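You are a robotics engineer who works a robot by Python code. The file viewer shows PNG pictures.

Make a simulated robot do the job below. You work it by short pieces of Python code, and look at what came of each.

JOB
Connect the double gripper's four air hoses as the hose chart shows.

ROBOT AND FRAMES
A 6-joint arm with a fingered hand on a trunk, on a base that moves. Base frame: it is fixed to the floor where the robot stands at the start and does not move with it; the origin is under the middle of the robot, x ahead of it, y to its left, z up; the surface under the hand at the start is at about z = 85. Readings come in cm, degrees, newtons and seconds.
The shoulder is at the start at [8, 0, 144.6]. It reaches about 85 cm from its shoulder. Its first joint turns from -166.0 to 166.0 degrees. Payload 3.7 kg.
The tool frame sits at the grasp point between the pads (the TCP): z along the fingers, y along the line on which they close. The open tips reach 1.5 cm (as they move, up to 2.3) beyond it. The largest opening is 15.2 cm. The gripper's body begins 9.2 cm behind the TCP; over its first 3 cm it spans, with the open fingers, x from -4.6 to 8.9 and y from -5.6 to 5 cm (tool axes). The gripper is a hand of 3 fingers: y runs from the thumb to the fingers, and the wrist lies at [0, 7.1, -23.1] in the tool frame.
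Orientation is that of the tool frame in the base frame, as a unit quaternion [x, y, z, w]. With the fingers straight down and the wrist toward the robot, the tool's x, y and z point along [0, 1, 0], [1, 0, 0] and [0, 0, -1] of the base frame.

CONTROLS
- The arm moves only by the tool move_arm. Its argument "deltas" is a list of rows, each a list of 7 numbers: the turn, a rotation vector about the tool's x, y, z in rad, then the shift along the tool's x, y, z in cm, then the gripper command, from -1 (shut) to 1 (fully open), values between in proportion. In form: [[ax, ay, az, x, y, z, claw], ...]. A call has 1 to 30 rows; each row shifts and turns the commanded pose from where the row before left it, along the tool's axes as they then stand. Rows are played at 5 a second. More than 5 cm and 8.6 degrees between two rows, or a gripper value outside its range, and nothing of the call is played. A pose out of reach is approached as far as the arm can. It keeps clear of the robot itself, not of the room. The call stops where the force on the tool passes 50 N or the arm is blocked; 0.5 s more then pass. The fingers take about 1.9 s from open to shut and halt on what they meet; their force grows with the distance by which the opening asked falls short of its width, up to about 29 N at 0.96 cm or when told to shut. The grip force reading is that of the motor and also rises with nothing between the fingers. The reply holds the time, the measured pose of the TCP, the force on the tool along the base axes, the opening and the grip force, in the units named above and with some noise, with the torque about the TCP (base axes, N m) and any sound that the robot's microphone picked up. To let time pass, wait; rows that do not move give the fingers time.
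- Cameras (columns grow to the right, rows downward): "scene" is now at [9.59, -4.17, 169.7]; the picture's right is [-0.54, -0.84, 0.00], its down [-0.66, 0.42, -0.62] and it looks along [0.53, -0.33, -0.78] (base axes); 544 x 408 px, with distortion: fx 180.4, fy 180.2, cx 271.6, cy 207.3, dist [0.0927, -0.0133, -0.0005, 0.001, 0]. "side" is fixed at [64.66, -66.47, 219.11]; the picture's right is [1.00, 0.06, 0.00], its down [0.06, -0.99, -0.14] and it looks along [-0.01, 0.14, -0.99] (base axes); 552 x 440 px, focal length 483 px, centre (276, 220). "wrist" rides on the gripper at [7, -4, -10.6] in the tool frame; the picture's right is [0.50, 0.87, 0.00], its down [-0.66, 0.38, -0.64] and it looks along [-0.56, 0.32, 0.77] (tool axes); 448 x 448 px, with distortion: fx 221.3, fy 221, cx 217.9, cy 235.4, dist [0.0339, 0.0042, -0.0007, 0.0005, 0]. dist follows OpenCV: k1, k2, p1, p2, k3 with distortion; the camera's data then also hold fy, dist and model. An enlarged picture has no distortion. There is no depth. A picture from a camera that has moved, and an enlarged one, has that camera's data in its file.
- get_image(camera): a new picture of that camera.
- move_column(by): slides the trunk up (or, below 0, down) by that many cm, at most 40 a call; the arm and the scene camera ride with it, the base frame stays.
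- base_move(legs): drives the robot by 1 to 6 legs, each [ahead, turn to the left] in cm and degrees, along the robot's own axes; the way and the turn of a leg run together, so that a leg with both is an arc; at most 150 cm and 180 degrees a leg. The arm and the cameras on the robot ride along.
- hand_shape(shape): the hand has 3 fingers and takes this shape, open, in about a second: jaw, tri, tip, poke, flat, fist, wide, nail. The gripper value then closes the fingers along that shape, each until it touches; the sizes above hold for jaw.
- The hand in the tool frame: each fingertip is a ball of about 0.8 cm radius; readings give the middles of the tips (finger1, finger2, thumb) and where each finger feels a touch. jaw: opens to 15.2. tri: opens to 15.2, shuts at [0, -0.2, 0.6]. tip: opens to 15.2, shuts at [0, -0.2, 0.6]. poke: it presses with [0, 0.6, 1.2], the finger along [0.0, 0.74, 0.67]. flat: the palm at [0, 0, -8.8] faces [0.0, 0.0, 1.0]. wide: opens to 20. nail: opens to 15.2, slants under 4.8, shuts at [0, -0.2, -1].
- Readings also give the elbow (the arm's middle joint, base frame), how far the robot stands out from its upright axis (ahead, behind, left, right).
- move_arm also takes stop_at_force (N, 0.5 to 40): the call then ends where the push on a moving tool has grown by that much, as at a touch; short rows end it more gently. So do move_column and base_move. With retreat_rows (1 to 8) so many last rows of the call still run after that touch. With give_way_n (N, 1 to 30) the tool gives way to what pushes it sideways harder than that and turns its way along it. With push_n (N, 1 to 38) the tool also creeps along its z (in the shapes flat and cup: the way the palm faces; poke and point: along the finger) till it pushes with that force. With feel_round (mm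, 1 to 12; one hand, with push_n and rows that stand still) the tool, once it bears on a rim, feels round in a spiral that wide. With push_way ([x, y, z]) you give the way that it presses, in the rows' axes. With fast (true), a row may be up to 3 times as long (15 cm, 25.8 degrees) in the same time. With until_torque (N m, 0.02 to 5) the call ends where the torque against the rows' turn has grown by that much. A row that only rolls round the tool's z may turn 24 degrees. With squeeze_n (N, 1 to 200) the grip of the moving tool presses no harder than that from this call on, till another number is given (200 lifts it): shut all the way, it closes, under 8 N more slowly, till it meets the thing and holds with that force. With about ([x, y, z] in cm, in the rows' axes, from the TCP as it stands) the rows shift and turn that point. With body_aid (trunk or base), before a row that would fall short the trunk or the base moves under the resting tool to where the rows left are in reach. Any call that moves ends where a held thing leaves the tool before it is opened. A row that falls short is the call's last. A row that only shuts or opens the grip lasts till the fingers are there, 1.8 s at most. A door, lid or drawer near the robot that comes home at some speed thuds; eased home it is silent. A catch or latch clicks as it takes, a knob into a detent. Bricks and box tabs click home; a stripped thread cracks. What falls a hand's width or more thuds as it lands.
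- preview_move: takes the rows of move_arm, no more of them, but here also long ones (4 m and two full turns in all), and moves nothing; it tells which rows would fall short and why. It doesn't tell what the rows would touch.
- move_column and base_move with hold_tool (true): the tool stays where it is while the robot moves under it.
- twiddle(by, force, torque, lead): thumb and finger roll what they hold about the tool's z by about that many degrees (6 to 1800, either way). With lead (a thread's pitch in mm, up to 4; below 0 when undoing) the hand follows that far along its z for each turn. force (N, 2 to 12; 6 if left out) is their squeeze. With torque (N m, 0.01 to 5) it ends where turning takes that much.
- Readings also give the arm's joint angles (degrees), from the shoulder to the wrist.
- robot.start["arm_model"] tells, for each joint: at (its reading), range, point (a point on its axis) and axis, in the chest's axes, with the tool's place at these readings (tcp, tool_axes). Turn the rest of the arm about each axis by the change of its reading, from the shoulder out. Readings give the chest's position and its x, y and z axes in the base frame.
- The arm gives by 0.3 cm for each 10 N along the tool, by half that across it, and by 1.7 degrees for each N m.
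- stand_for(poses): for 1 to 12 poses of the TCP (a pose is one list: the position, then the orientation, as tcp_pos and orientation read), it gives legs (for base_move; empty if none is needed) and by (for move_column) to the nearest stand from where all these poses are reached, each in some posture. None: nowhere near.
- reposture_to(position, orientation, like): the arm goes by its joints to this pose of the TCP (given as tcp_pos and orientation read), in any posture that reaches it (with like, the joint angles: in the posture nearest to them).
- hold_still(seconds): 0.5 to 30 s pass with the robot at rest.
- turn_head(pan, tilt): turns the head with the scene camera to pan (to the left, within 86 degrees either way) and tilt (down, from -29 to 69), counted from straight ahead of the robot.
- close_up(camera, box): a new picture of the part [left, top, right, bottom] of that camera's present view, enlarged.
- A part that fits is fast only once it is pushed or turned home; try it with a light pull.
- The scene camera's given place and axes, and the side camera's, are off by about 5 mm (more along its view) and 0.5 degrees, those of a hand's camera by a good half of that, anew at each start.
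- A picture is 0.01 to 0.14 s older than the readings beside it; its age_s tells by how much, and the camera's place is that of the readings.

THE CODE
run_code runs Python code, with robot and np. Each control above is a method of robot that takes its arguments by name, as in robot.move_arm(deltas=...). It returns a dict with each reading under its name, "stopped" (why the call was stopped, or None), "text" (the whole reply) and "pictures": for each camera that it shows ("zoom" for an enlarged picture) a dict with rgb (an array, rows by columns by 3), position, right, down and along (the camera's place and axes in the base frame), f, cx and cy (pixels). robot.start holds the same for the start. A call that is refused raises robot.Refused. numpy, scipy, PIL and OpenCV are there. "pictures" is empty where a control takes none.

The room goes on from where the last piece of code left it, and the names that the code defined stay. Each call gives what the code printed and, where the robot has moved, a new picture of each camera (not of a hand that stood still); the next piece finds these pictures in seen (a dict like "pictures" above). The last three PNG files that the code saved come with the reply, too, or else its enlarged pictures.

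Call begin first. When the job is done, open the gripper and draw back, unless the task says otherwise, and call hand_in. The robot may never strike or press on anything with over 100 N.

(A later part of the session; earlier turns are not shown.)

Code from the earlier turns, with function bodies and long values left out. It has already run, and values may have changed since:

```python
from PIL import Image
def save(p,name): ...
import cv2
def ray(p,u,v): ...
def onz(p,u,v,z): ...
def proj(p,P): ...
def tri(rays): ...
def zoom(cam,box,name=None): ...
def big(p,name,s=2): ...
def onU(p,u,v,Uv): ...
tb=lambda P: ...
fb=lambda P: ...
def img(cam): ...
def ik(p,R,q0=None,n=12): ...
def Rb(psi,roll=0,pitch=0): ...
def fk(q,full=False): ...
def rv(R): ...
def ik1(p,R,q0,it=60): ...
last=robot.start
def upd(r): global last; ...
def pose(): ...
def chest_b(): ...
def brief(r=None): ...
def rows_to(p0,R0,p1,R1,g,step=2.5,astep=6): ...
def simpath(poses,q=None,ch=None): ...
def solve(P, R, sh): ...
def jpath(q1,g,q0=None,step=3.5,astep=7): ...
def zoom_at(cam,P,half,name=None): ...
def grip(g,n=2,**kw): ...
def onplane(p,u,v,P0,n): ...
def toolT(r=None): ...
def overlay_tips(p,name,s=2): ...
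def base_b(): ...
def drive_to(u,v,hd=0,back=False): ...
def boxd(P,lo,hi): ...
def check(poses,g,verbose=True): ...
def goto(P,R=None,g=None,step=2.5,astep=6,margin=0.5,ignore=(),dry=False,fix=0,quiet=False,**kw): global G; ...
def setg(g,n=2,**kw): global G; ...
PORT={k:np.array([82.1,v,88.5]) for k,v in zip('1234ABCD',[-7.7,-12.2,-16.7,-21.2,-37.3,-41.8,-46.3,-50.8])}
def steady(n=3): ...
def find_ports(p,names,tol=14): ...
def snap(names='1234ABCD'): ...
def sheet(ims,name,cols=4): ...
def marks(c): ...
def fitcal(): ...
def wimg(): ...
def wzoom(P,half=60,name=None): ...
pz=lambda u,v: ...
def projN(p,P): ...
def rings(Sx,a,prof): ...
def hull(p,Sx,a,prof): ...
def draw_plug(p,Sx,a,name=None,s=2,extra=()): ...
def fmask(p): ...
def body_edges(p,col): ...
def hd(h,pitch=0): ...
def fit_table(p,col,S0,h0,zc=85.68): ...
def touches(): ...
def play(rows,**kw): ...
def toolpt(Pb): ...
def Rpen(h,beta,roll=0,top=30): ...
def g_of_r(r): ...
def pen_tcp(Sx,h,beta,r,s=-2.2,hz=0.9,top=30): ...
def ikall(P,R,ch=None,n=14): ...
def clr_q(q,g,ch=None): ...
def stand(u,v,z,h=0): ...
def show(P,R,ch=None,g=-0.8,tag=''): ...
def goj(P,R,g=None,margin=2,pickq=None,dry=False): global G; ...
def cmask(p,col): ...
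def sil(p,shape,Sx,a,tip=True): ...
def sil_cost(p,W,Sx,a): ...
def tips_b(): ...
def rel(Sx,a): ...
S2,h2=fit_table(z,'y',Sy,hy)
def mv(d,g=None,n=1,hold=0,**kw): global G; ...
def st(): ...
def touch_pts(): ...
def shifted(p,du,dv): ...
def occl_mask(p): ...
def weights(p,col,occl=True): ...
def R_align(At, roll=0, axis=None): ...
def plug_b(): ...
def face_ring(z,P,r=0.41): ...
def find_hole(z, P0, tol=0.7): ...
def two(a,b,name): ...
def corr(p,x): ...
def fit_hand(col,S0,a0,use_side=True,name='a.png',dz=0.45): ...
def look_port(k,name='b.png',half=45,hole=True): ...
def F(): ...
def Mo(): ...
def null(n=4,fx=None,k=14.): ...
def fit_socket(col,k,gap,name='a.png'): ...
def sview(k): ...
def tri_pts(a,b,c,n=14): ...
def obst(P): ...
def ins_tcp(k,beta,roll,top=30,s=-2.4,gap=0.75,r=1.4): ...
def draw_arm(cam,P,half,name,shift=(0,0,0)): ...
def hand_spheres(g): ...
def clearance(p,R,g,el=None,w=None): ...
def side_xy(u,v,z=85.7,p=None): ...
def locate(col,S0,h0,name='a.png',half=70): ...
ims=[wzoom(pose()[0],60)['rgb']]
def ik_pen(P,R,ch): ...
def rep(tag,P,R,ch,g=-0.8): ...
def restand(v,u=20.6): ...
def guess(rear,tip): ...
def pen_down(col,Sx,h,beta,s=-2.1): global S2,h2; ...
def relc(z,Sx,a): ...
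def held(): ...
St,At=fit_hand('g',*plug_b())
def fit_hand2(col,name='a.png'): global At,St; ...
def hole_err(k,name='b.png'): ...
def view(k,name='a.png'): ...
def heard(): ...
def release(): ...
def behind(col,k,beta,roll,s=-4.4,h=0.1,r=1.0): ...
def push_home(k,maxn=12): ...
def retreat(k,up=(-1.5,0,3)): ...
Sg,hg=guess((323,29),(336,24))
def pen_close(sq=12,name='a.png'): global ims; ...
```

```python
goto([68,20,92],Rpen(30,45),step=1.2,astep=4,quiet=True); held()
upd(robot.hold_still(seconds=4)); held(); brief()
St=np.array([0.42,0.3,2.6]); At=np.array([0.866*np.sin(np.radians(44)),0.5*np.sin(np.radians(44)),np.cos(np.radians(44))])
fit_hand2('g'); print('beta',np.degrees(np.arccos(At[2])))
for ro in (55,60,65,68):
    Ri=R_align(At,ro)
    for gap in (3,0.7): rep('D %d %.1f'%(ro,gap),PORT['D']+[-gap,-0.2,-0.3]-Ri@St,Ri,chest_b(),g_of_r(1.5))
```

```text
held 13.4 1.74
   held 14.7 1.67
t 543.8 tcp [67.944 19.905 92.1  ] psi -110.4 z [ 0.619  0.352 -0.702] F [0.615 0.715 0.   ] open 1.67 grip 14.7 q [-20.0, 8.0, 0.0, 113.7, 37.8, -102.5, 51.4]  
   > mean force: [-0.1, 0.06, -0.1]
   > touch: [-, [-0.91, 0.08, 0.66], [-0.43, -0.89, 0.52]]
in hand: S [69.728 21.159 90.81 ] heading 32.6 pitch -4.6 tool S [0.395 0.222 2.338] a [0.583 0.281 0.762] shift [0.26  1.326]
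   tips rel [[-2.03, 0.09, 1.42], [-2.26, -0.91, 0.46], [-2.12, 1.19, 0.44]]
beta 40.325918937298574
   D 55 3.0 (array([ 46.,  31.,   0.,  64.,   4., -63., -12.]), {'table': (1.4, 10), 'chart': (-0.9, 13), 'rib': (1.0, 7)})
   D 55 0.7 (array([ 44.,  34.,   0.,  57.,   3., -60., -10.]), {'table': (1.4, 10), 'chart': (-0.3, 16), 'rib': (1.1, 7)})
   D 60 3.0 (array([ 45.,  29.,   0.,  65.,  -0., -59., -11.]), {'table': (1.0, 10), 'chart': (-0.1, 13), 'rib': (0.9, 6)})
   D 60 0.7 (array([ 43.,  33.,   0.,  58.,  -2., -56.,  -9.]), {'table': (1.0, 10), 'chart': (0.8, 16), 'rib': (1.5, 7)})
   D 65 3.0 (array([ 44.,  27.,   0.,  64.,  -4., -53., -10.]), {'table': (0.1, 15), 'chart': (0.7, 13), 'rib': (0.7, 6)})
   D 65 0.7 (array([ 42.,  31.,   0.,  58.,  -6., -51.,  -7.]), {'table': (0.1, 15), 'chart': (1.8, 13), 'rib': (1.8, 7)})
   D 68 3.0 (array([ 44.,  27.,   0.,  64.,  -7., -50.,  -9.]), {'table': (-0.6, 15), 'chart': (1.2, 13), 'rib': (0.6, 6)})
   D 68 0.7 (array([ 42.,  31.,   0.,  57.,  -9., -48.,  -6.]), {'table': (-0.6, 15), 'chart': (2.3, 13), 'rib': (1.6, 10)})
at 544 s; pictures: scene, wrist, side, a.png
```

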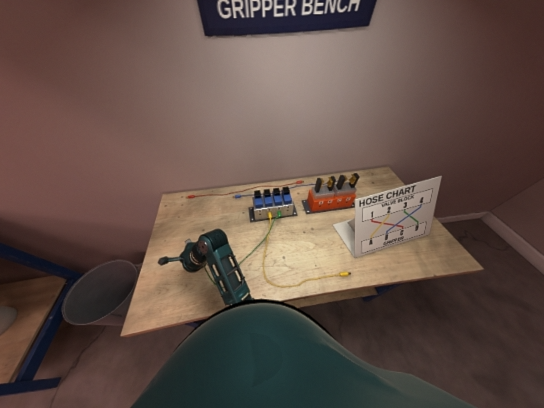

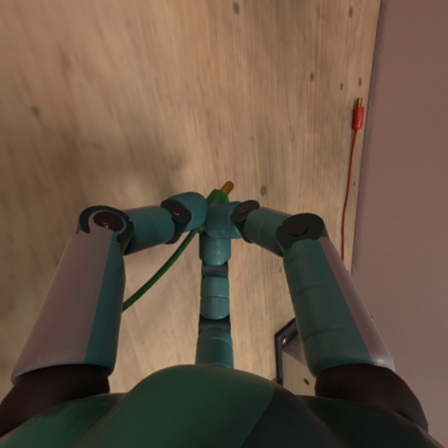

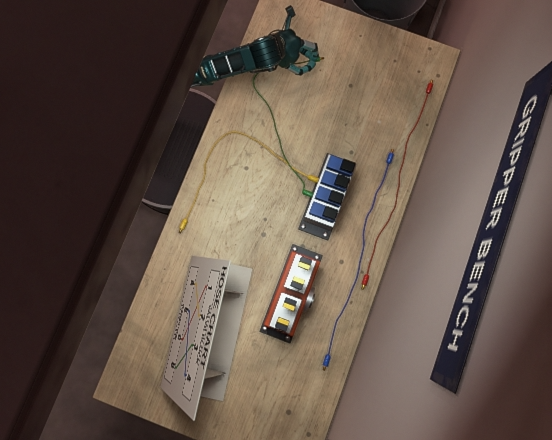

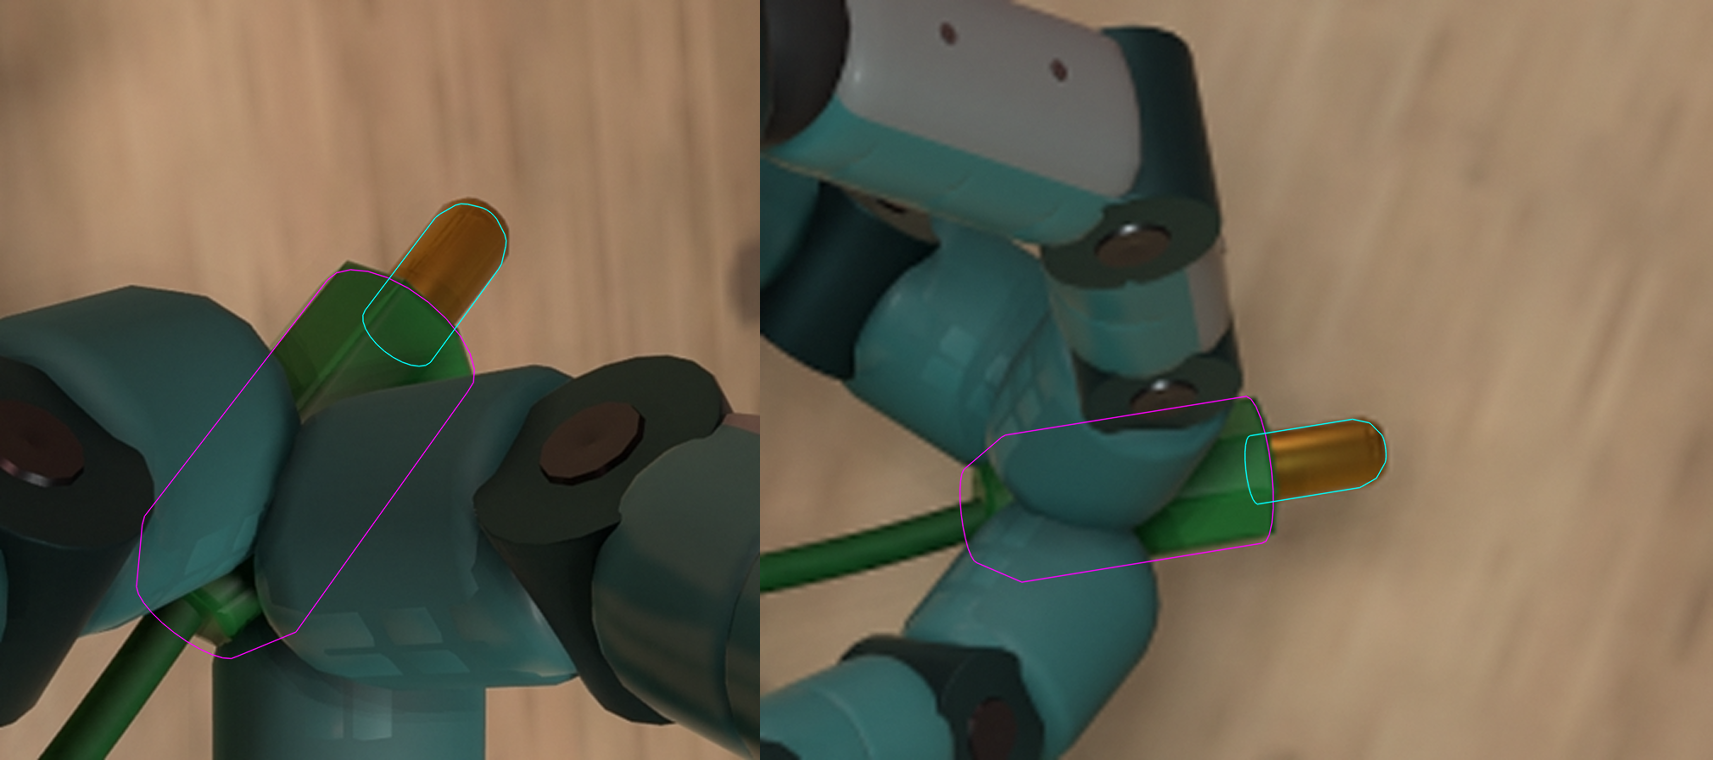

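```python
for mis in (0,6,10):
  for ro in (57,62):
    Ri=R_align(At,ro,hd(-mis))
    for gap in (2.3,): rep('D mis %d ro %d'%(mis,ro),PORT['D']+[-gap,-0.2,-0.3]-Ri@St,Ri,chest_b(),g_of_r(1.5))
goto([72,5,102],Rpen(5,36),step=1.2,astep=4); held()
goto([75,-18,104],R_align(At,25,hd(-10)),step=1.2,astep=4); held()
```

```text
D mis 0 ro 57 (array([ 45.,  31.,   0.,  63.,   2., -61., -11.]), {'table': (1.2, 10), 'chart': (-0.4, 13), 'rib': (1.1, 7)})
   D mis 0 ro 62 (array([ 44.,  29.,   0.,  63.,  -2., -56., -10.]), {'table': (0.9, 15), 'chart': (0.5, 13), 'rib': (1.1, 10)})
   D mis 6 ro 57 (array([ 42.,  31.,   0.,  63.,  -4., -61.,  -1.]), {'table': (1.2, 10), 'chart': (1.4, 13), 'rib': (1.3, 6)})
   D mis 6 ro 62 (array([ 41.,  29.,   0.,  63.,  -9., -57.,   1.]), {'table': (0.9, 15), 'chart': (2.3, 13), 'rib': (1.3, 6)})
   D mis 10 ro 57 (array([ 41.,  31.,   0.,  63.,  -7., -61.,   6.]), {'table': (1.2, 10), 'chart': (2.5, 13), 'rib': (1.3, 6)})
   D mis 10 ro 62 (array([ 39.,  30.,   0.,  62., -13., -57.,   8.]), {'table': (0.9, 15), 'chart': (3.4, 13), 'rib': (1.4, 6)})
  check: ikerr 0.00 qend [  -1.    8.    0.  133.   38. -108.   63.] {}
t 547.5 tcp [ 72.126   5.068 101.99 ] psi -131.2 z [ 0.798  0.068 -0.598] F [-0.656  0.424  0.7  ] open 1.66 grip 13.6 q [-1.5, 8.8, 0.0, 132.9, 37.6, -108.5, 63.6]  
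   > touch: [-, [-0.85, 0.1, 0.76], [-0.37, -0.93, 0.47]]
   > joints allow a turn about the tool's z of: [100.0, -10.0]
   held 13.6 1.66
  check: ikerr 4.09 qend [  16.   20.    0.  126.   12. -115.   44.] {}
Traceback (most recent call last):
  File "code89", line 7, in <module>
    goto([75,-18,104],R_align(At,25,hd(-10)),step=1.2,astep=4); held()
    ~~~~^^^^^^^^^^^^^^^^^^^^^^^^^^^^^^^^^^^^^^^^^^^^^^^^^^^^^^
  File "code19", line 42, in goto
    if e>0.6: raise RuntimeError('reach %.2f'%e)
              ^^^^^^^^^^^^^^^^^^^^^^^^^^^^^^^^^^
RuntimeError: reach 4.09
at 547 s; pictures: scene, wrist, side
```

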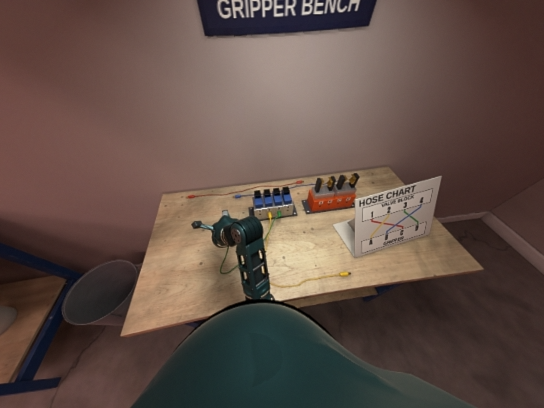

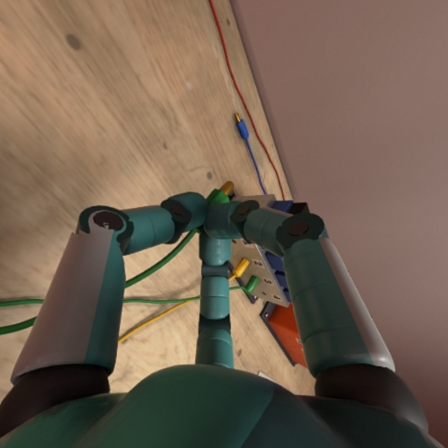

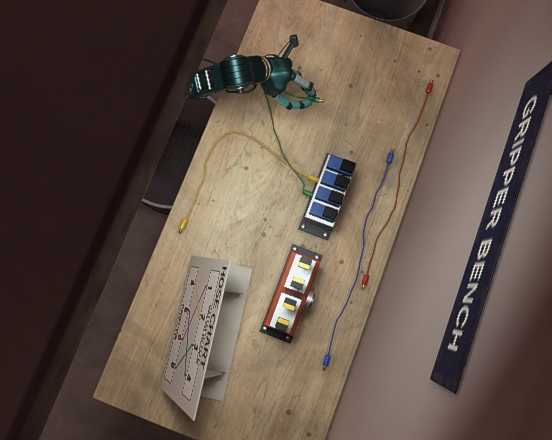

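```python
goto([74,-14,107],R_align(At,20,hd(-20,15)),step=1.2,astep=4); held(); s1=img('side')['rgb']
goto([75,-30,103],R_align(At,45,hd(-15,5)),step=1.2,astep=4); held()
Image.fromarray(s1).save('a.png'); zoom_at('scene',[68,-20,90],60,'b.png');
```

```text
check: ikerr 0.00 qend [   5.   12.    0.  135.    3. -106.   58.] {}
t 551.4 tcp [ 74.074 -13.964 106.82 ] psi -143.4 z [ 0.737 -0.568 -0.366] F [ 0.268 -0.859 -0.7  ] open 1.66 grip 14.7 q [5.0, 11.2, 0.0, 135.4, 2.7, -105.5, 57.8]  
   > touch: [-, [-0.84, 0.08, 0.66], [-0.37, -0.85, 0.55]]
   > joints allow a turn about the tool's z of: [90.0, -10.0]
   held 14.7 1.66
  check: ikerr 0.00 qend [  23.   18.    0.  116.   -7. -103.   27.] {}
t 554.7 tcp [ 75.128 -30.027 103.11 ] psi -140.1 z [ 0.642 -0.685 -0.344] F [ 0.363 -0.83  -1.1  ] open 1.55 grip 6.6 q [22.9, 17.7, 0.0, 115.9, -6.6, -103.4, 26.5]  
   > touch: [-, [-0.98, -0.05, 0.81], [-0.34, -1.05, 0.59]]
   > joints allow a turn about the tool's z of: [130.0, -210.0]
   held 6.6 1.55
at 555 s; pictures: scene, wrist, side, a.png, b.png
```

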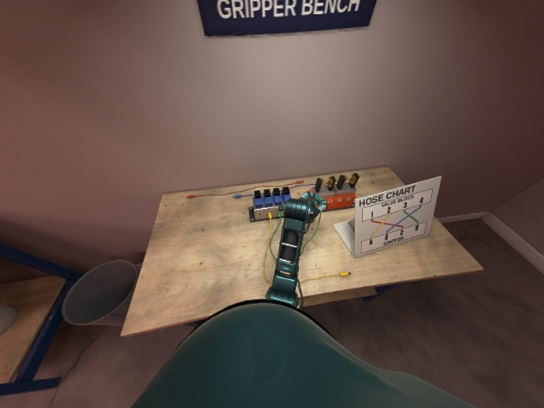

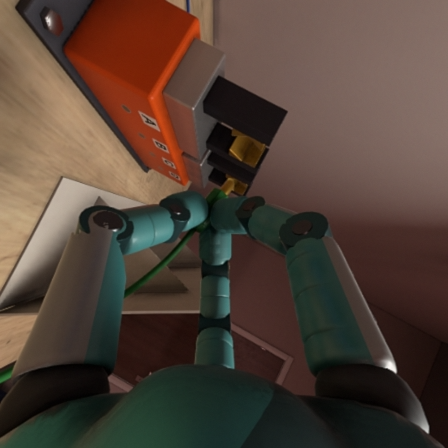

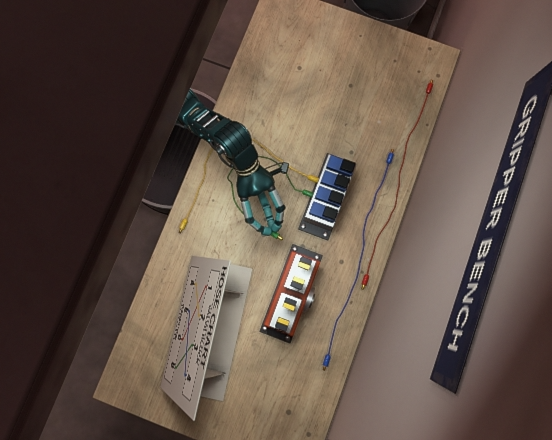

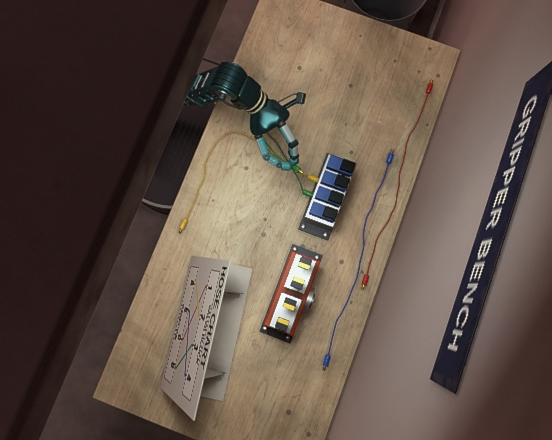

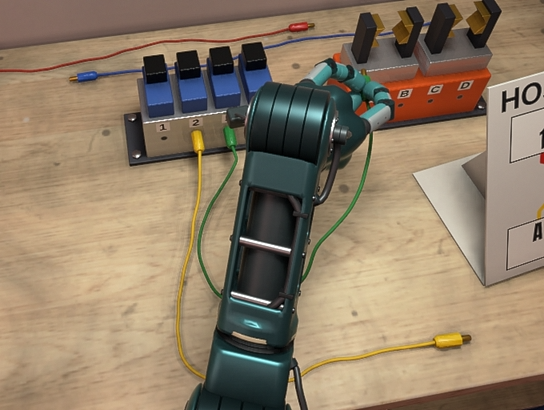

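```python
mv([0,0,0],hold=4,squeeze_n=18); held()
Ri=R_align(At,59,hd(-8))
goto(np.array([78.3,-38,94])-Ri@St,Ri,step=1.0,astep=4); held()
goto(np.array([78.8,-41,90.2])-Ri@St,Ri,step=0.7,astep=4); held(); steady(1)
fit_hand2('g'); print('beta',np.degrees(np.arccos(At[2])))
```

```text
held 8.2 1.49
  check: ikerr 0.00 qend [ 29.  17.   0.  94. -13. -79.  13.] {'table': (5.6, 10), 'grip': (3.6, 0)}
t 559.3 tcp [ 76.489 -36.548  94.54 ] psi -134.0 z [ 0.673 -0.685 -0.281] F [-0.155  0.161  0.   ] open 1.49 grip 7.7 q [28.7, 16.6, 0.0, 94.4, -13.1, -79.5, 12.7]  
   > touch: [-, [-0.89, 0.09, 0.8], [-0.39, -0.86, 0.66]]
   > joints allow a turn about the tool's z of: [150.0, -180.0]
   held 7.7 1.49
  check: ikerr 0.01 qend [ 32.  19.   0.  82. -12. -69.  12.] {'table': (1.8, 10), 'grip': (2.7, 1)}
t 561.4 tcp [ 76.858 -39.753  90.63 ] psi -134.0 z [ 0.672 -0.688 -0.275] F [ 0.34  -0.418 -0.3  ] open 1.44 grip 8.0 q [32.1, 18.7, 0.0, 82.3, -12.3, -68.9, 11.6]  
   > touch: [-, [-0.85, 0.05, 0.76], [-0.45, -0.87, 0.58]]
   > joints allow a turn about the tool's z of: [150.0, -170.0]
   held 8.0 1.44
in hand: S [ 77.936 -41.151  90.103] heading -5.6 pitch 7.7 tool S [-0.021 -0.117  1.921] a [0.6   0.403 0.691] shift [1.    1.261]
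   tips rel [[-0.79, 1.43, 0.89], [-1.43, 0.1, 1.39], [-1.52, 1.07, -0.62]]
beta 46.26699038381393
at 562 s; pictures: scene, wrist, side, a.png
```

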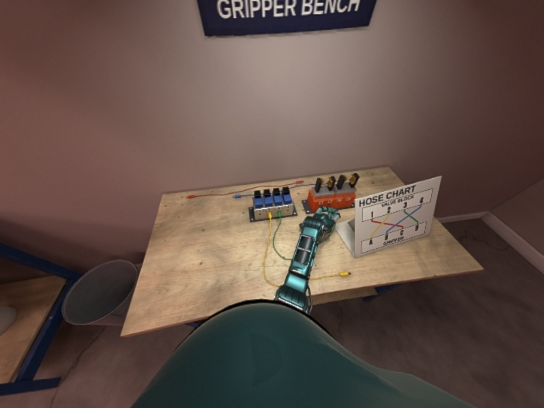

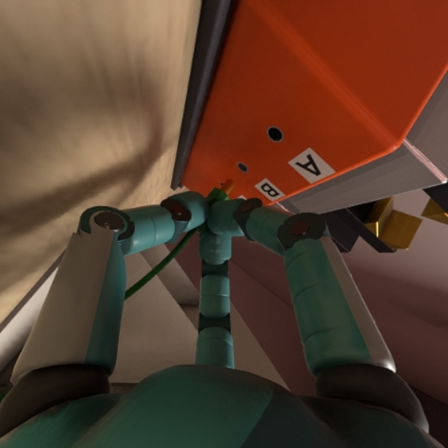

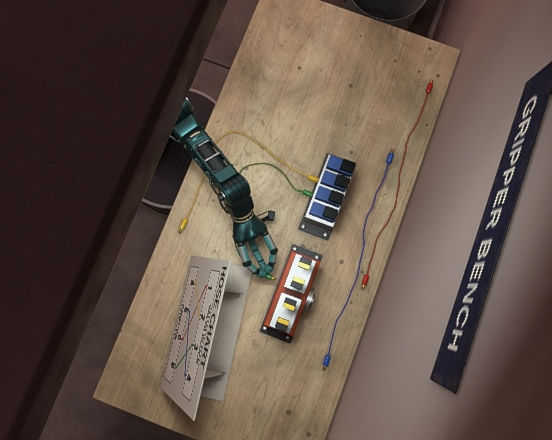

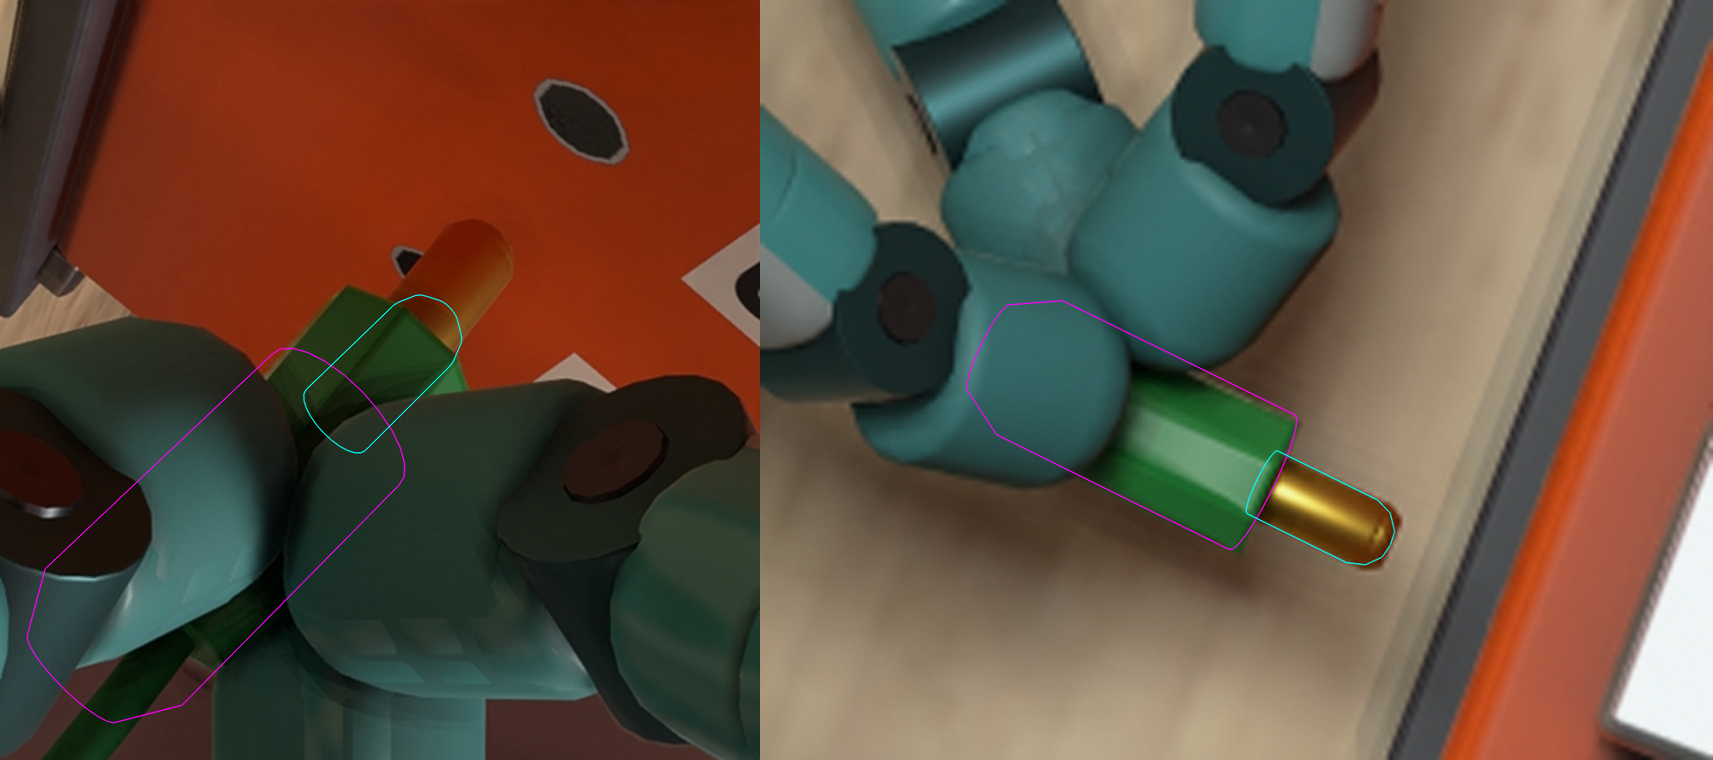

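```python
NOTIP=False
_sil_cost=sil_cost
def sil_cost(p,W,Sx,a):
    return -float((sil(p,W.shape,Sx,a,tip=not(NOTIP and 'tool' in p)).astype(np.float32)*W).sum())/255
_cmask=cmask
def cmask(p,col):
    m=_cmask(p,col)
    if NOTIP and 'tool' in p and col!='y':
        H=cv2.cvtColor(cv2.GaussianBlur(p['rgb'],(0,0),1),cv2.COLOR_RGB2HSV)[...,0].astype(float)*2; m&=~((H>12)&(H<55))
    return m
NOTIP=True
St=np.array([0.395,0.222,2.338]);At=np.array([0.583,0.281,0.762])
z=wzoom(plug_b()[0],45); p,R=z['tool']; draw_plug(z,p+R@St,R@At,'c.png')
fit_hand2('g'); print('beta',np.degrees(np.arccos(At[2])))
d=hole_err('B')
```

```text
in hand: S [ 78.635 -41.121  90.234] heading -5.8 pitch 1.5 tool S [0.471 0.19  2.333] a [0.613 0.303 0.73 ] shift [0.355 1.06 ]
   tips rel [[-1.58, 1.33, 0.68], [-2.27, -0.0, 1.11], [-2.15, 0.96, -0.89]]
beta 43.110356805229536
hole [ 81.734 -41.748  90.263] score 1.17 hole-tip [ 1.697 -0.484 -0.009] axis [ 0.994 -0.101  0.027]
at 562 s; pictures: c.png, a.png, b.png
```

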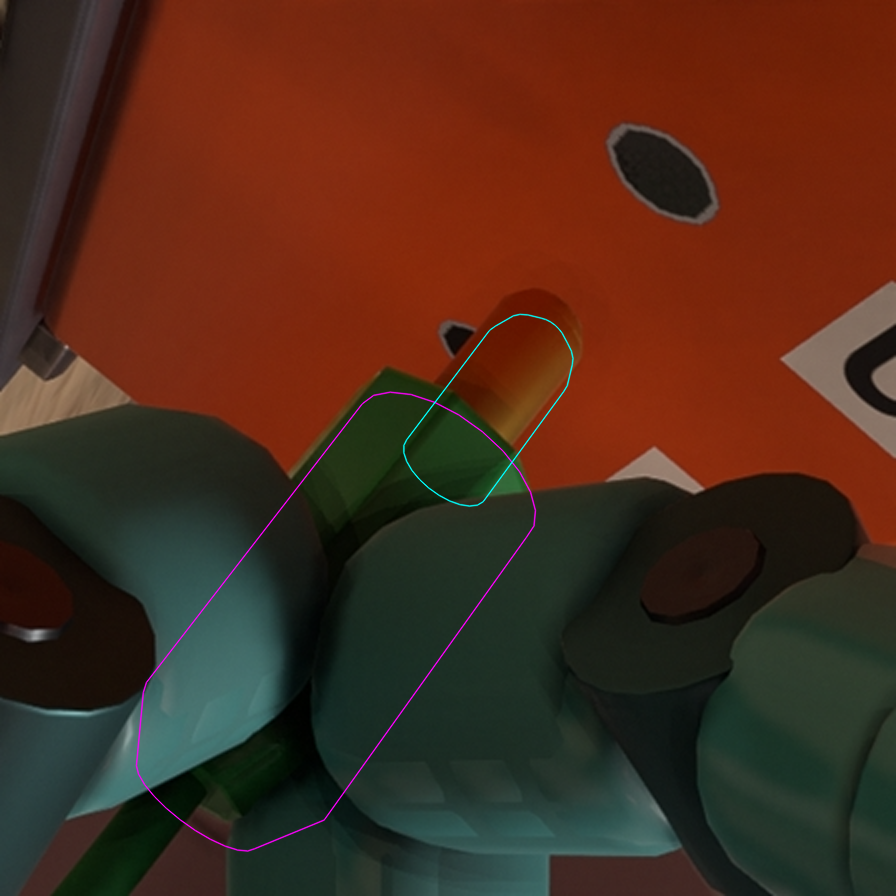

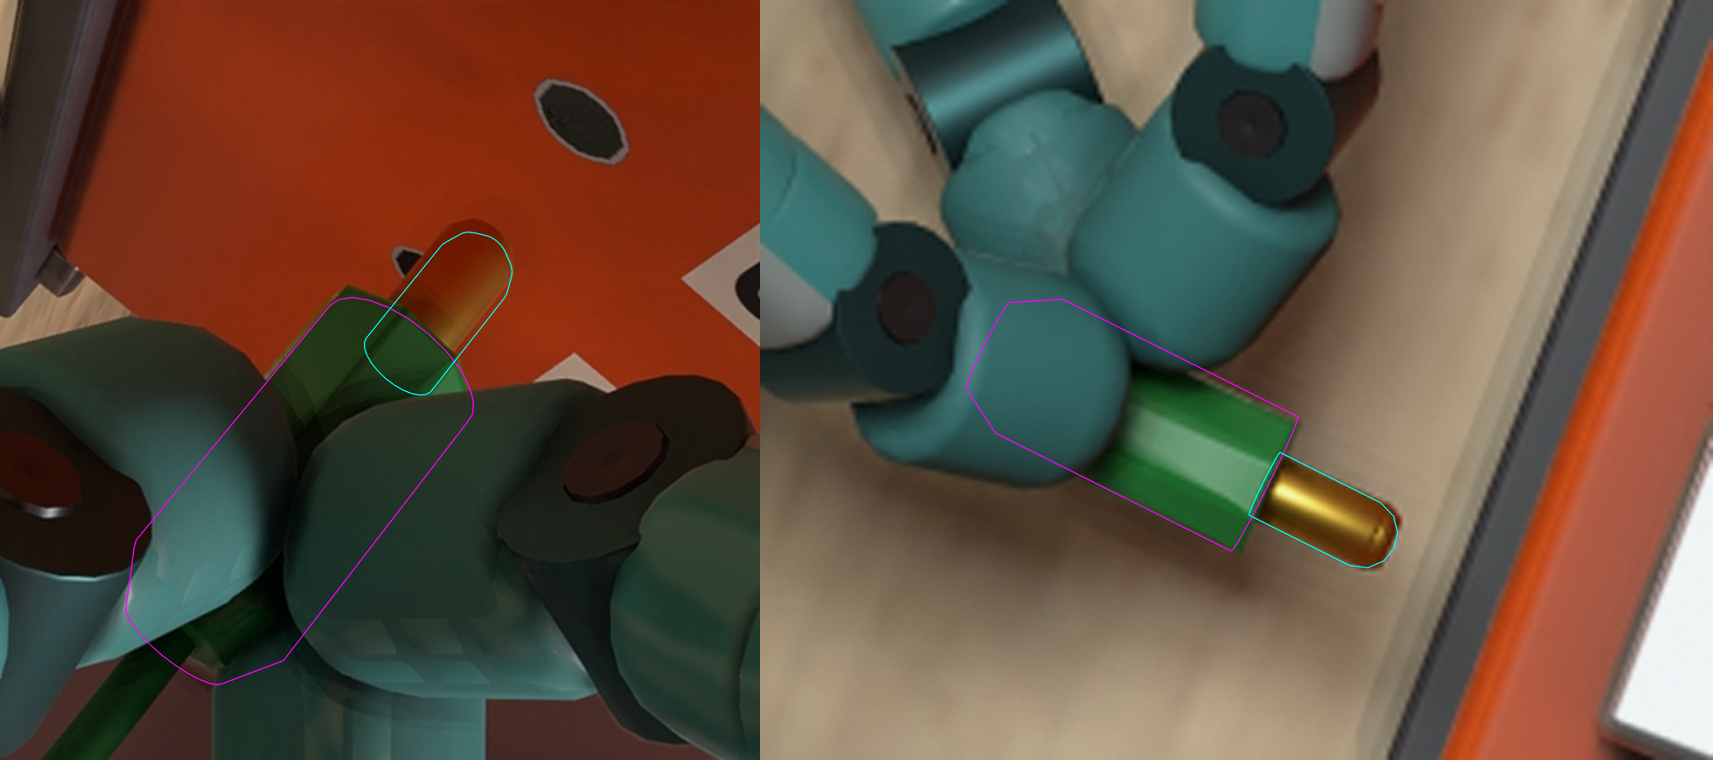

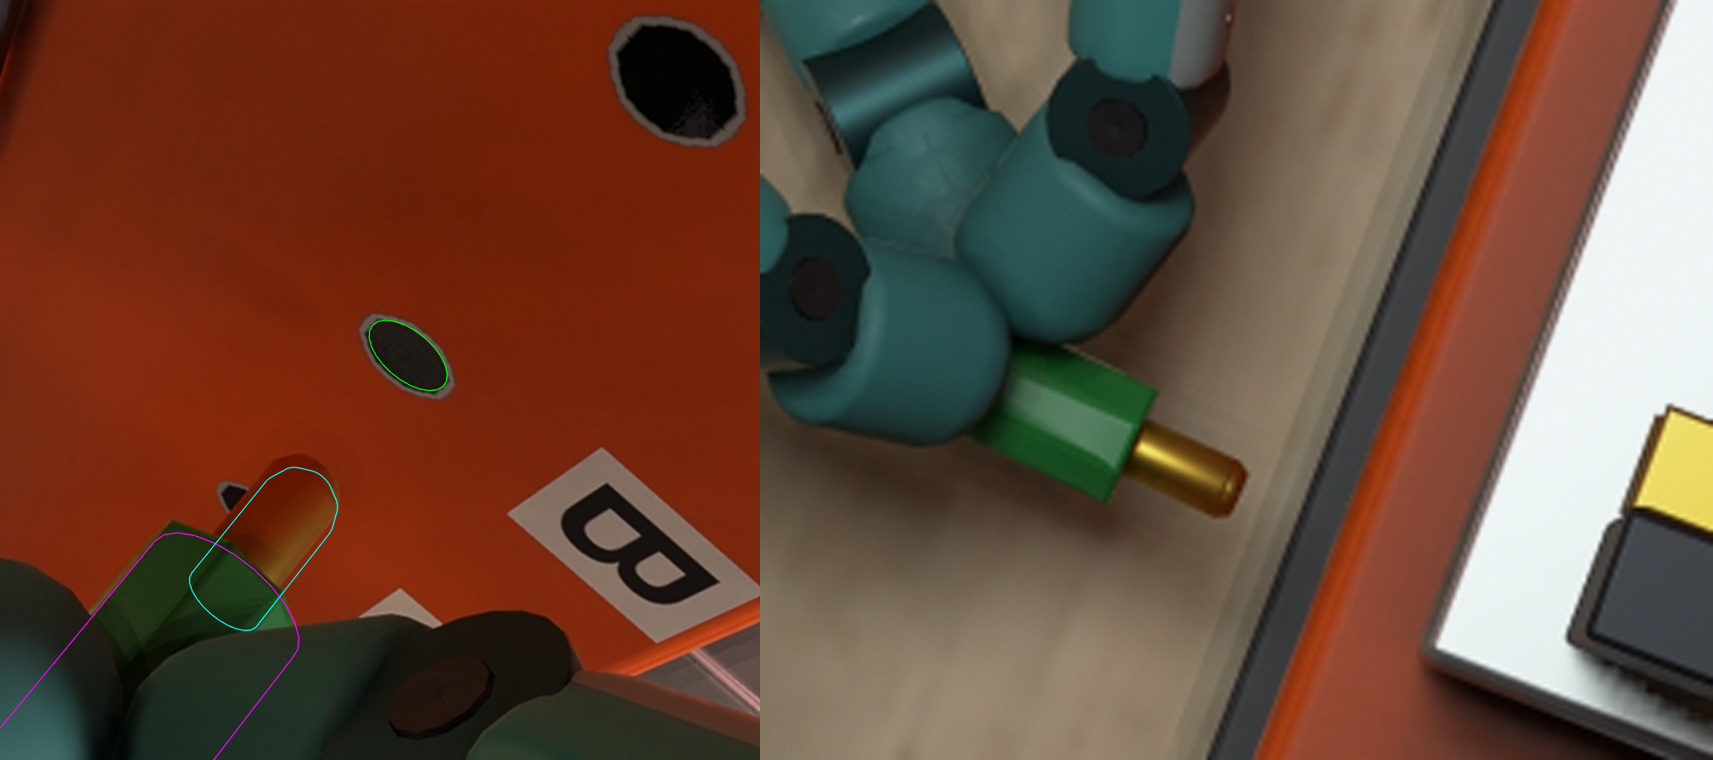

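```python
for k,v in zip('ABCD',(-36.78,-41.2,-45.62,-50.05)): PORT[k]=np.array([81.35,v,90.12])
for k in '1234': PORT[k]=PORT[k]*[0,1,0]+[81.3,-0.15,90.15]
p,R=pose(); goto(p+[0.4,-8.8,-0.1],R,dry=True,g=g_of_r(1.4)) if False else None
def cl(d=(0,0,0),R=None,r=1.5):
    p,R0=pose(); R=R0 if R is None else R; c,Rc=chest_b(); q,e=ik1(Rc.T@(p+d-c),Rc.T@R,last['joint angles'])
    print('clear',np.round(d,1),round(e,2),{k:(round(v[0],1),v[1]) for k,v in clr_q(q,g_of_r(r)).items() if v[0]<4})
cl([0.4,-8.8,-0.1]); cl([0.4,-5,-0.1])
mv([0.4,-5,0],n=10,hold=2,stop_at_force=4); brief(); held()
zoom_at('scene',[68,-42,98],32,'a.png'); zoom_at('side',[72,-42,96],55,'b.png');
```

```text
clear [ 0.4 -8.8 -0.1] 0.0 {'table': (1.3, 10), 'grip': (2.0, 1), 'chart': (2.2, 13), 'rib': (1.1, 6)}
clear [ 0.4 -5.  -0.1] 0.01 {'table': (1.3, 10), 'grip': (2.0, 1), 'rib': (3.1, 6)}
t 564.9 tcp [ 77.276 -44.692  90.63 ] psi -134.0 z [ 0.672 -0.688 -0.275] F [0.257 0.185 0.2  ] open 1.43 grip 8.3 q [37.3, 24.8, 0.0, 72.5, -9.6, -64.3, 6.8]  
   > mean force: [0.07, -0.14, -0.25]
   > touch: [-, [-0.93, 0.09, 0.77], [-0.48, -0.92, 0.63]]
   > joints allow a turn about the tool's z of: [160.0, -160.0]
   held 8.3 1.43
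at 565 s; pictures: scene, wrist, side, a.png, b.png
```

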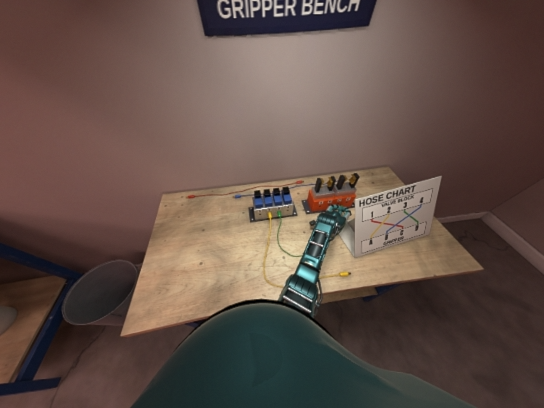

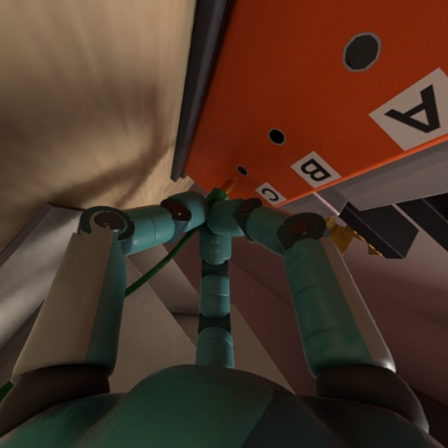

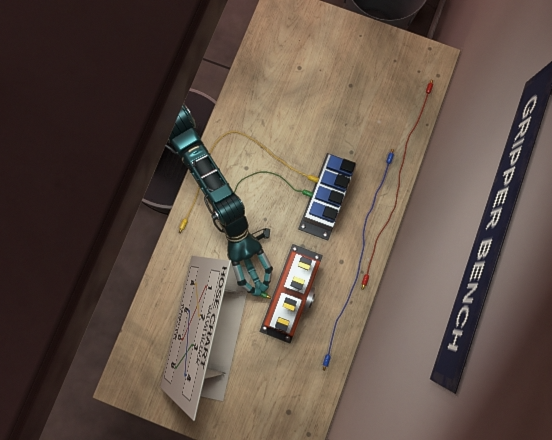

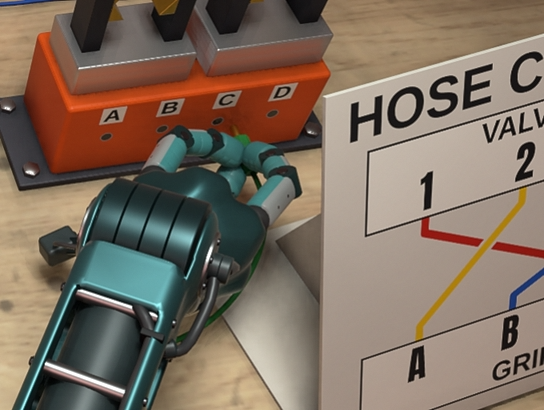

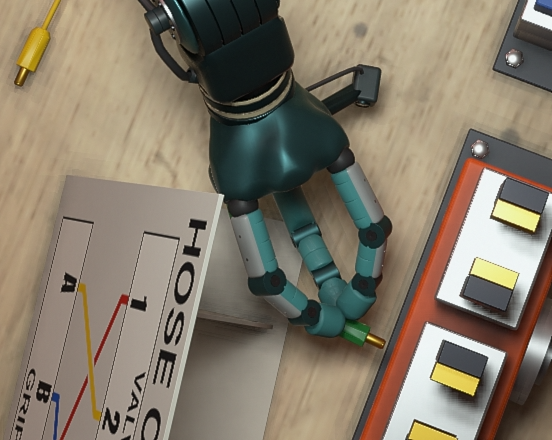

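```python
import inspect
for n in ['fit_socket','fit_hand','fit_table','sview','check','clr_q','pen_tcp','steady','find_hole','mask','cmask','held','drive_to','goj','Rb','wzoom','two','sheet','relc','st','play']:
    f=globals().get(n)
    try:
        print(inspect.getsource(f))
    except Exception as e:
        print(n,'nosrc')
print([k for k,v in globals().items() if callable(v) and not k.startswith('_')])
brief(); print(plug_b()); cl([0,-3.8,-0.1],r=1.4)
view('C')
```

```text
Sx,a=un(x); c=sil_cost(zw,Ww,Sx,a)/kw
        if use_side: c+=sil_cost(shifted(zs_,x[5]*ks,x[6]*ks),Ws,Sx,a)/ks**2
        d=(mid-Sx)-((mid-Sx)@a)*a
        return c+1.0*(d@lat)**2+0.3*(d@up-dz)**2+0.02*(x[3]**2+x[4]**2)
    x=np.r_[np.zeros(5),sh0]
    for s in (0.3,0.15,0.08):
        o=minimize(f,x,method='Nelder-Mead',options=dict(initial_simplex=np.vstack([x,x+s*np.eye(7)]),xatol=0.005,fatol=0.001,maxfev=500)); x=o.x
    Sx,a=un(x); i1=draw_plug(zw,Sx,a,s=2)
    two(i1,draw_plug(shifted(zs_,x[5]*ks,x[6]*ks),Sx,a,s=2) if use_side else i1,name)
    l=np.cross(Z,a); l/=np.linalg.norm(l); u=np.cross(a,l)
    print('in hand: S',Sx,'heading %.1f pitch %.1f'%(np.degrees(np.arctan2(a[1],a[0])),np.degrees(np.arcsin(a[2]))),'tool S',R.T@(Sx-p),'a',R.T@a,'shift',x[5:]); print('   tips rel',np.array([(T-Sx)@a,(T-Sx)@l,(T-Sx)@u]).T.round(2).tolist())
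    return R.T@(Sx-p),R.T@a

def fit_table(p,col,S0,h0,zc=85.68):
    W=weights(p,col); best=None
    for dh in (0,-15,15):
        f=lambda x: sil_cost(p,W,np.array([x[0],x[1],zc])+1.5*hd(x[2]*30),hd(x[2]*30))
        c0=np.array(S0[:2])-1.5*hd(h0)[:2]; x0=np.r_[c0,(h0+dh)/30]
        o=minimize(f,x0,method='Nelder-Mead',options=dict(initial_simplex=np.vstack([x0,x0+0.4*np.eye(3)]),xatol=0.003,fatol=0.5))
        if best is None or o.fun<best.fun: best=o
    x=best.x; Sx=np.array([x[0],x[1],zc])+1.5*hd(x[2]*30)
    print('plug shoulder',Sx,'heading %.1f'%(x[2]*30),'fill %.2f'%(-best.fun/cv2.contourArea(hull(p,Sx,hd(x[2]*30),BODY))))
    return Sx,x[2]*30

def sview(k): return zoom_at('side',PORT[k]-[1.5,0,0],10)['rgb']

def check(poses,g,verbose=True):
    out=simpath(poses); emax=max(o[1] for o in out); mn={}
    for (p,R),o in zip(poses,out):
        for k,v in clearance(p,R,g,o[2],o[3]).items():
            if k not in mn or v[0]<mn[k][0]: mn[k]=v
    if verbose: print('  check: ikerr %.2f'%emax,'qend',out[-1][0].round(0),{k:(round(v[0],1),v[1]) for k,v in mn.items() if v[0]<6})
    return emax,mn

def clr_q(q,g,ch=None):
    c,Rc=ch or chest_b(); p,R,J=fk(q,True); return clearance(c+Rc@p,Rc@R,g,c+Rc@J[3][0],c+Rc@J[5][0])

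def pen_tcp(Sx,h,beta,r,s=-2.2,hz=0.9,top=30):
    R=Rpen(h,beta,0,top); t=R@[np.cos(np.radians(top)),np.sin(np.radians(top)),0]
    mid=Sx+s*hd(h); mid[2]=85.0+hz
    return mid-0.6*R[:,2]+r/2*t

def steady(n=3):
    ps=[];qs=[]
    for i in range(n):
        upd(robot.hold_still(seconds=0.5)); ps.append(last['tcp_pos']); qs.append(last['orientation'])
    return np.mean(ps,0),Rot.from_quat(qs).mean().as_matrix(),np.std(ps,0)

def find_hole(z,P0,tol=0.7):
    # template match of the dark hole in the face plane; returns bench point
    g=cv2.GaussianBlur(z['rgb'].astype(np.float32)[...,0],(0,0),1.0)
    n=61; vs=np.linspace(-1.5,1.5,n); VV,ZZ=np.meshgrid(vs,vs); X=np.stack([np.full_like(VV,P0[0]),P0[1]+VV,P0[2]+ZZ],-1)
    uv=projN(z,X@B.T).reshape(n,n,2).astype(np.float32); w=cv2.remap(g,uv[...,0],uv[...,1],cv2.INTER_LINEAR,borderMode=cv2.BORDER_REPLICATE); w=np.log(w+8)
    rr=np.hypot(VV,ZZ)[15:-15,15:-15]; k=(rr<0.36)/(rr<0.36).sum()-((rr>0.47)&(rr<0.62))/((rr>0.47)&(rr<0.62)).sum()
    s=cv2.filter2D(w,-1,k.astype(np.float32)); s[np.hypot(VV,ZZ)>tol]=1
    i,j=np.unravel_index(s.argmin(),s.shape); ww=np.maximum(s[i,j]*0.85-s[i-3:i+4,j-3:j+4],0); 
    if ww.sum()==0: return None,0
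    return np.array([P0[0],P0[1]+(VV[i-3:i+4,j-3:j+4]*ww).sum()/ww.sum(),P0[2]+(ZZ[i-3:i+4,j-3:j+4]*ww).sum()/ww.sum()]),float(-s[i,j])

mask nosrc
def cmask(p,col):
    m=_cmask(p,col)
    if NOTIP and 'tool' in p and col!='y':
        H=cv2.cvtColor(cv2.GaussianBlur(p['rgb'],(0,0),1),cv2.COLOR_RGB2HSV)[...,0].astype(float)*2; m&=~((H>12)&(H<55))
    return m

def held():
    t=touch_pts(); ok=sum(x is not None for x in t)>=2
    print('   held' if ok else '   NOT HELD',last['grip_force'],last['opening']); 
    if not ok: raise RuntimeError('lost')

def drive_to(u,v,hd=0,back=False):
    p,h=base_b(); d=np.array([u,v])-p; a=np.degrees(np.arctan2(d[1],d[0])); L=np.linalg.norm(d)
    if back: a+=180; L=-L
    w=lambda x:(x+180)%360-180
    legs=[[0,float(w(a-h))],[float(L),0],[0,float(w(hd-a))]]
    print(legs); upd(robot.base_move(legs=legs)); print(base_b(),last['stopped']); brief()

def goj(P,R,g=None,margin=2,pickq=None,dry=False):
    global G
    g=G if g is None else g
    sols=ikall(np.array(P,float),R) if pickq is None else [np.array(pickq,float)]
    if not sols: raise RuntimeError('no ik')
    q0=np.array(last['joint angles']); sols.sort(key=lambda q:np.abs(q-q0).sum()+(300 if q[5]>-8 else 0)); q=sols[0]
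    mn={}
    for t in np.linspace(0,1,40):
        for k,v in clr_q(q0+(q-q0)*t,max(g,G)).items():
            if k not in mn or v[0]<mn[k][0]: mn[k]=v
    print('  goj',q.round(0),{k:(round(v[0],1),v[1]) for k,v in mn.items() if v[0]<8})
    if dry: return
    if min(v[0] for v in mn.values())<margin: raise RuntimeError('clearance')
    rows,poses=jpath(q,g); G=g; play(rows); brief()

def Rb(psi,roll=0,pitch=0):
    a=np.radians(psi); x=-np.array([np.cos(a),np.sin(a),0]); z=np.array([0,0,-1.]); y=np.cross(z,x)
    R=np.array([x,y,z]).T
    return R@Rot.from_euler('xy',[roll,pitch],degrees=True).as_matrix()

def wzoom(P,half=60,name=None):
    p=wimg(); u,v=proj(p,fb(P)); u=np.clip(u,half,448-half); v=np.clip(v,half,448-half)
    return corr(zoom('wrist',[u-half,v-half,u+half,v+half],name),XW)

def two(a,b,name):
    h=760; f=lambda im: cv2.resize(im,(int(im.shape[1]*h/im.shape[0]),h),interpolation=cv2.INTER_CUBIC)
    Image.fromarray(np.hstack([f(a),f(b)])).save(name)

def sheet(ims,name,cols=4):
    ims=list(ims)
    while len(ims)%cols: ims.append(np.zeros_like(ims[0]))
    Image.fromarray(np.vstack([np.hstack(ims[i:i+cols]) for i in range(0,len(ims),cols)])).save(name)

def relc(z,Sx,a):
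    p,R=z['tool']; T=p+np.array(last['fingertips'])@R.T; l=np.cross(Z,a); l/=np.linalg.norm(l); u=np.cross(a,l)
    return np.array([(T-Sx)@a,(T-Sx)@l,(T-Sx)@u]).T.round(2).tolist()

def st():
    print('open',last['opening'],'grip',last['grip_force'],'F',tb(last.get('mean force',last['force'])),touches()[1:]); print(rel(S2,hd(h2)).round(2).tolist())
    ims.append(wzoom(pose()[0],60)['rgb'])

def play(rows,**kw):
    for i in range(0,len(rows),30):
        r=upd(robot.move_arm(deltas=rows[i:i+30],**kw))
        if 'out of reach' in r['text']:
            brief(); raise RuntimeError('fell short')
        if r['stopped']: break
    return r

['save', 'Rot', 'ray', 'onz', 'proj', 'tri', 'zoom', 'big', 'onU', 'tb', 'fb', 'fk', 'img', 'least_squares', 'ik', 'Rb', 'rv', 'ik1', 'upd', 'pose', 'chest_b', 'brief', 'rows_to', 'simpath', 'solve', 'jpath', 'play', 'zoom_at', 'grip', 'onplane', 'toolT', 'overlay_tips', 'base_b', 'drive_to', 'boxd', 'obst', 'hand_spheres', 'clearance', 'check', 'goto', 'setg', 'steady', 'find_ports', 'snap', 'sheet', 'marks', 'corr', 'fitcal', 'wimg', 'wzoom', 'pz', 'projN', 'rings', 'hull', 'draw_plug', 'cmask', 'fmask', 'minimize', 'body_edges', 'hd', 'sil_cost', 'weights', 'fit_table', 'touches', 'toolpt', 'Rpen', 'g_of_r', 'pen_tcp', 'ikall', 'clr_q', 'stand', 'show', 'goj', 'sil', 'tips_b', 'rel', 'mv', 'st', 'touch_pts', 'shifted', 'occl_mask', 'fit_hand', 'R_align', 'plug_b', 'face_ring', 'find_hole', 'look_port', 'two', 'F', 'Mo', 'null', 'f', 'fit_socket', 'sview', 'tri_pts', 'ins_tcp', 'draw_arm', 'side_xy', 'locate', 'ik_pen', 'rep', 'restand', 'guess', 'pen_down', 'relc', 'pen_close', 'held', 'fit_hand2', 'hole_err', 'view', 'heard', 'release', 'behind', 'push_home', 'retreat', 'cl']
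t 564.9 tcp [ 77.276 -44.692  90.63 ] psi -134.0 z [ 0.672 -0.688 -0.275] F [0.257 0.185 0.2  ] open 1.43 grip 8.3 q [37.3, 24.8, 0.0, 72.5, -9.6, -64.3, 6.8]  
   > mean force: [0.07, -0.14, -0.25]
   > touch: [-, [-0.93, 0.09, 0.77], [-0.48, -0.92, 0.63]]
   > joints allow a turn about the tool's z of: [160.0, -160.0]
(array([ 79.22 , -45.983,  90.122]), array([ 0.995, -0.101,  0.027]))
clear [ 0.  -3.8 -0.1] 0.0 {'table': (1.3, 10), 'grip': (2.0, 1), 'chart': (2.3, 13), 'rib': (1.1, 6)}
at 565 s; pictures: a.png
```

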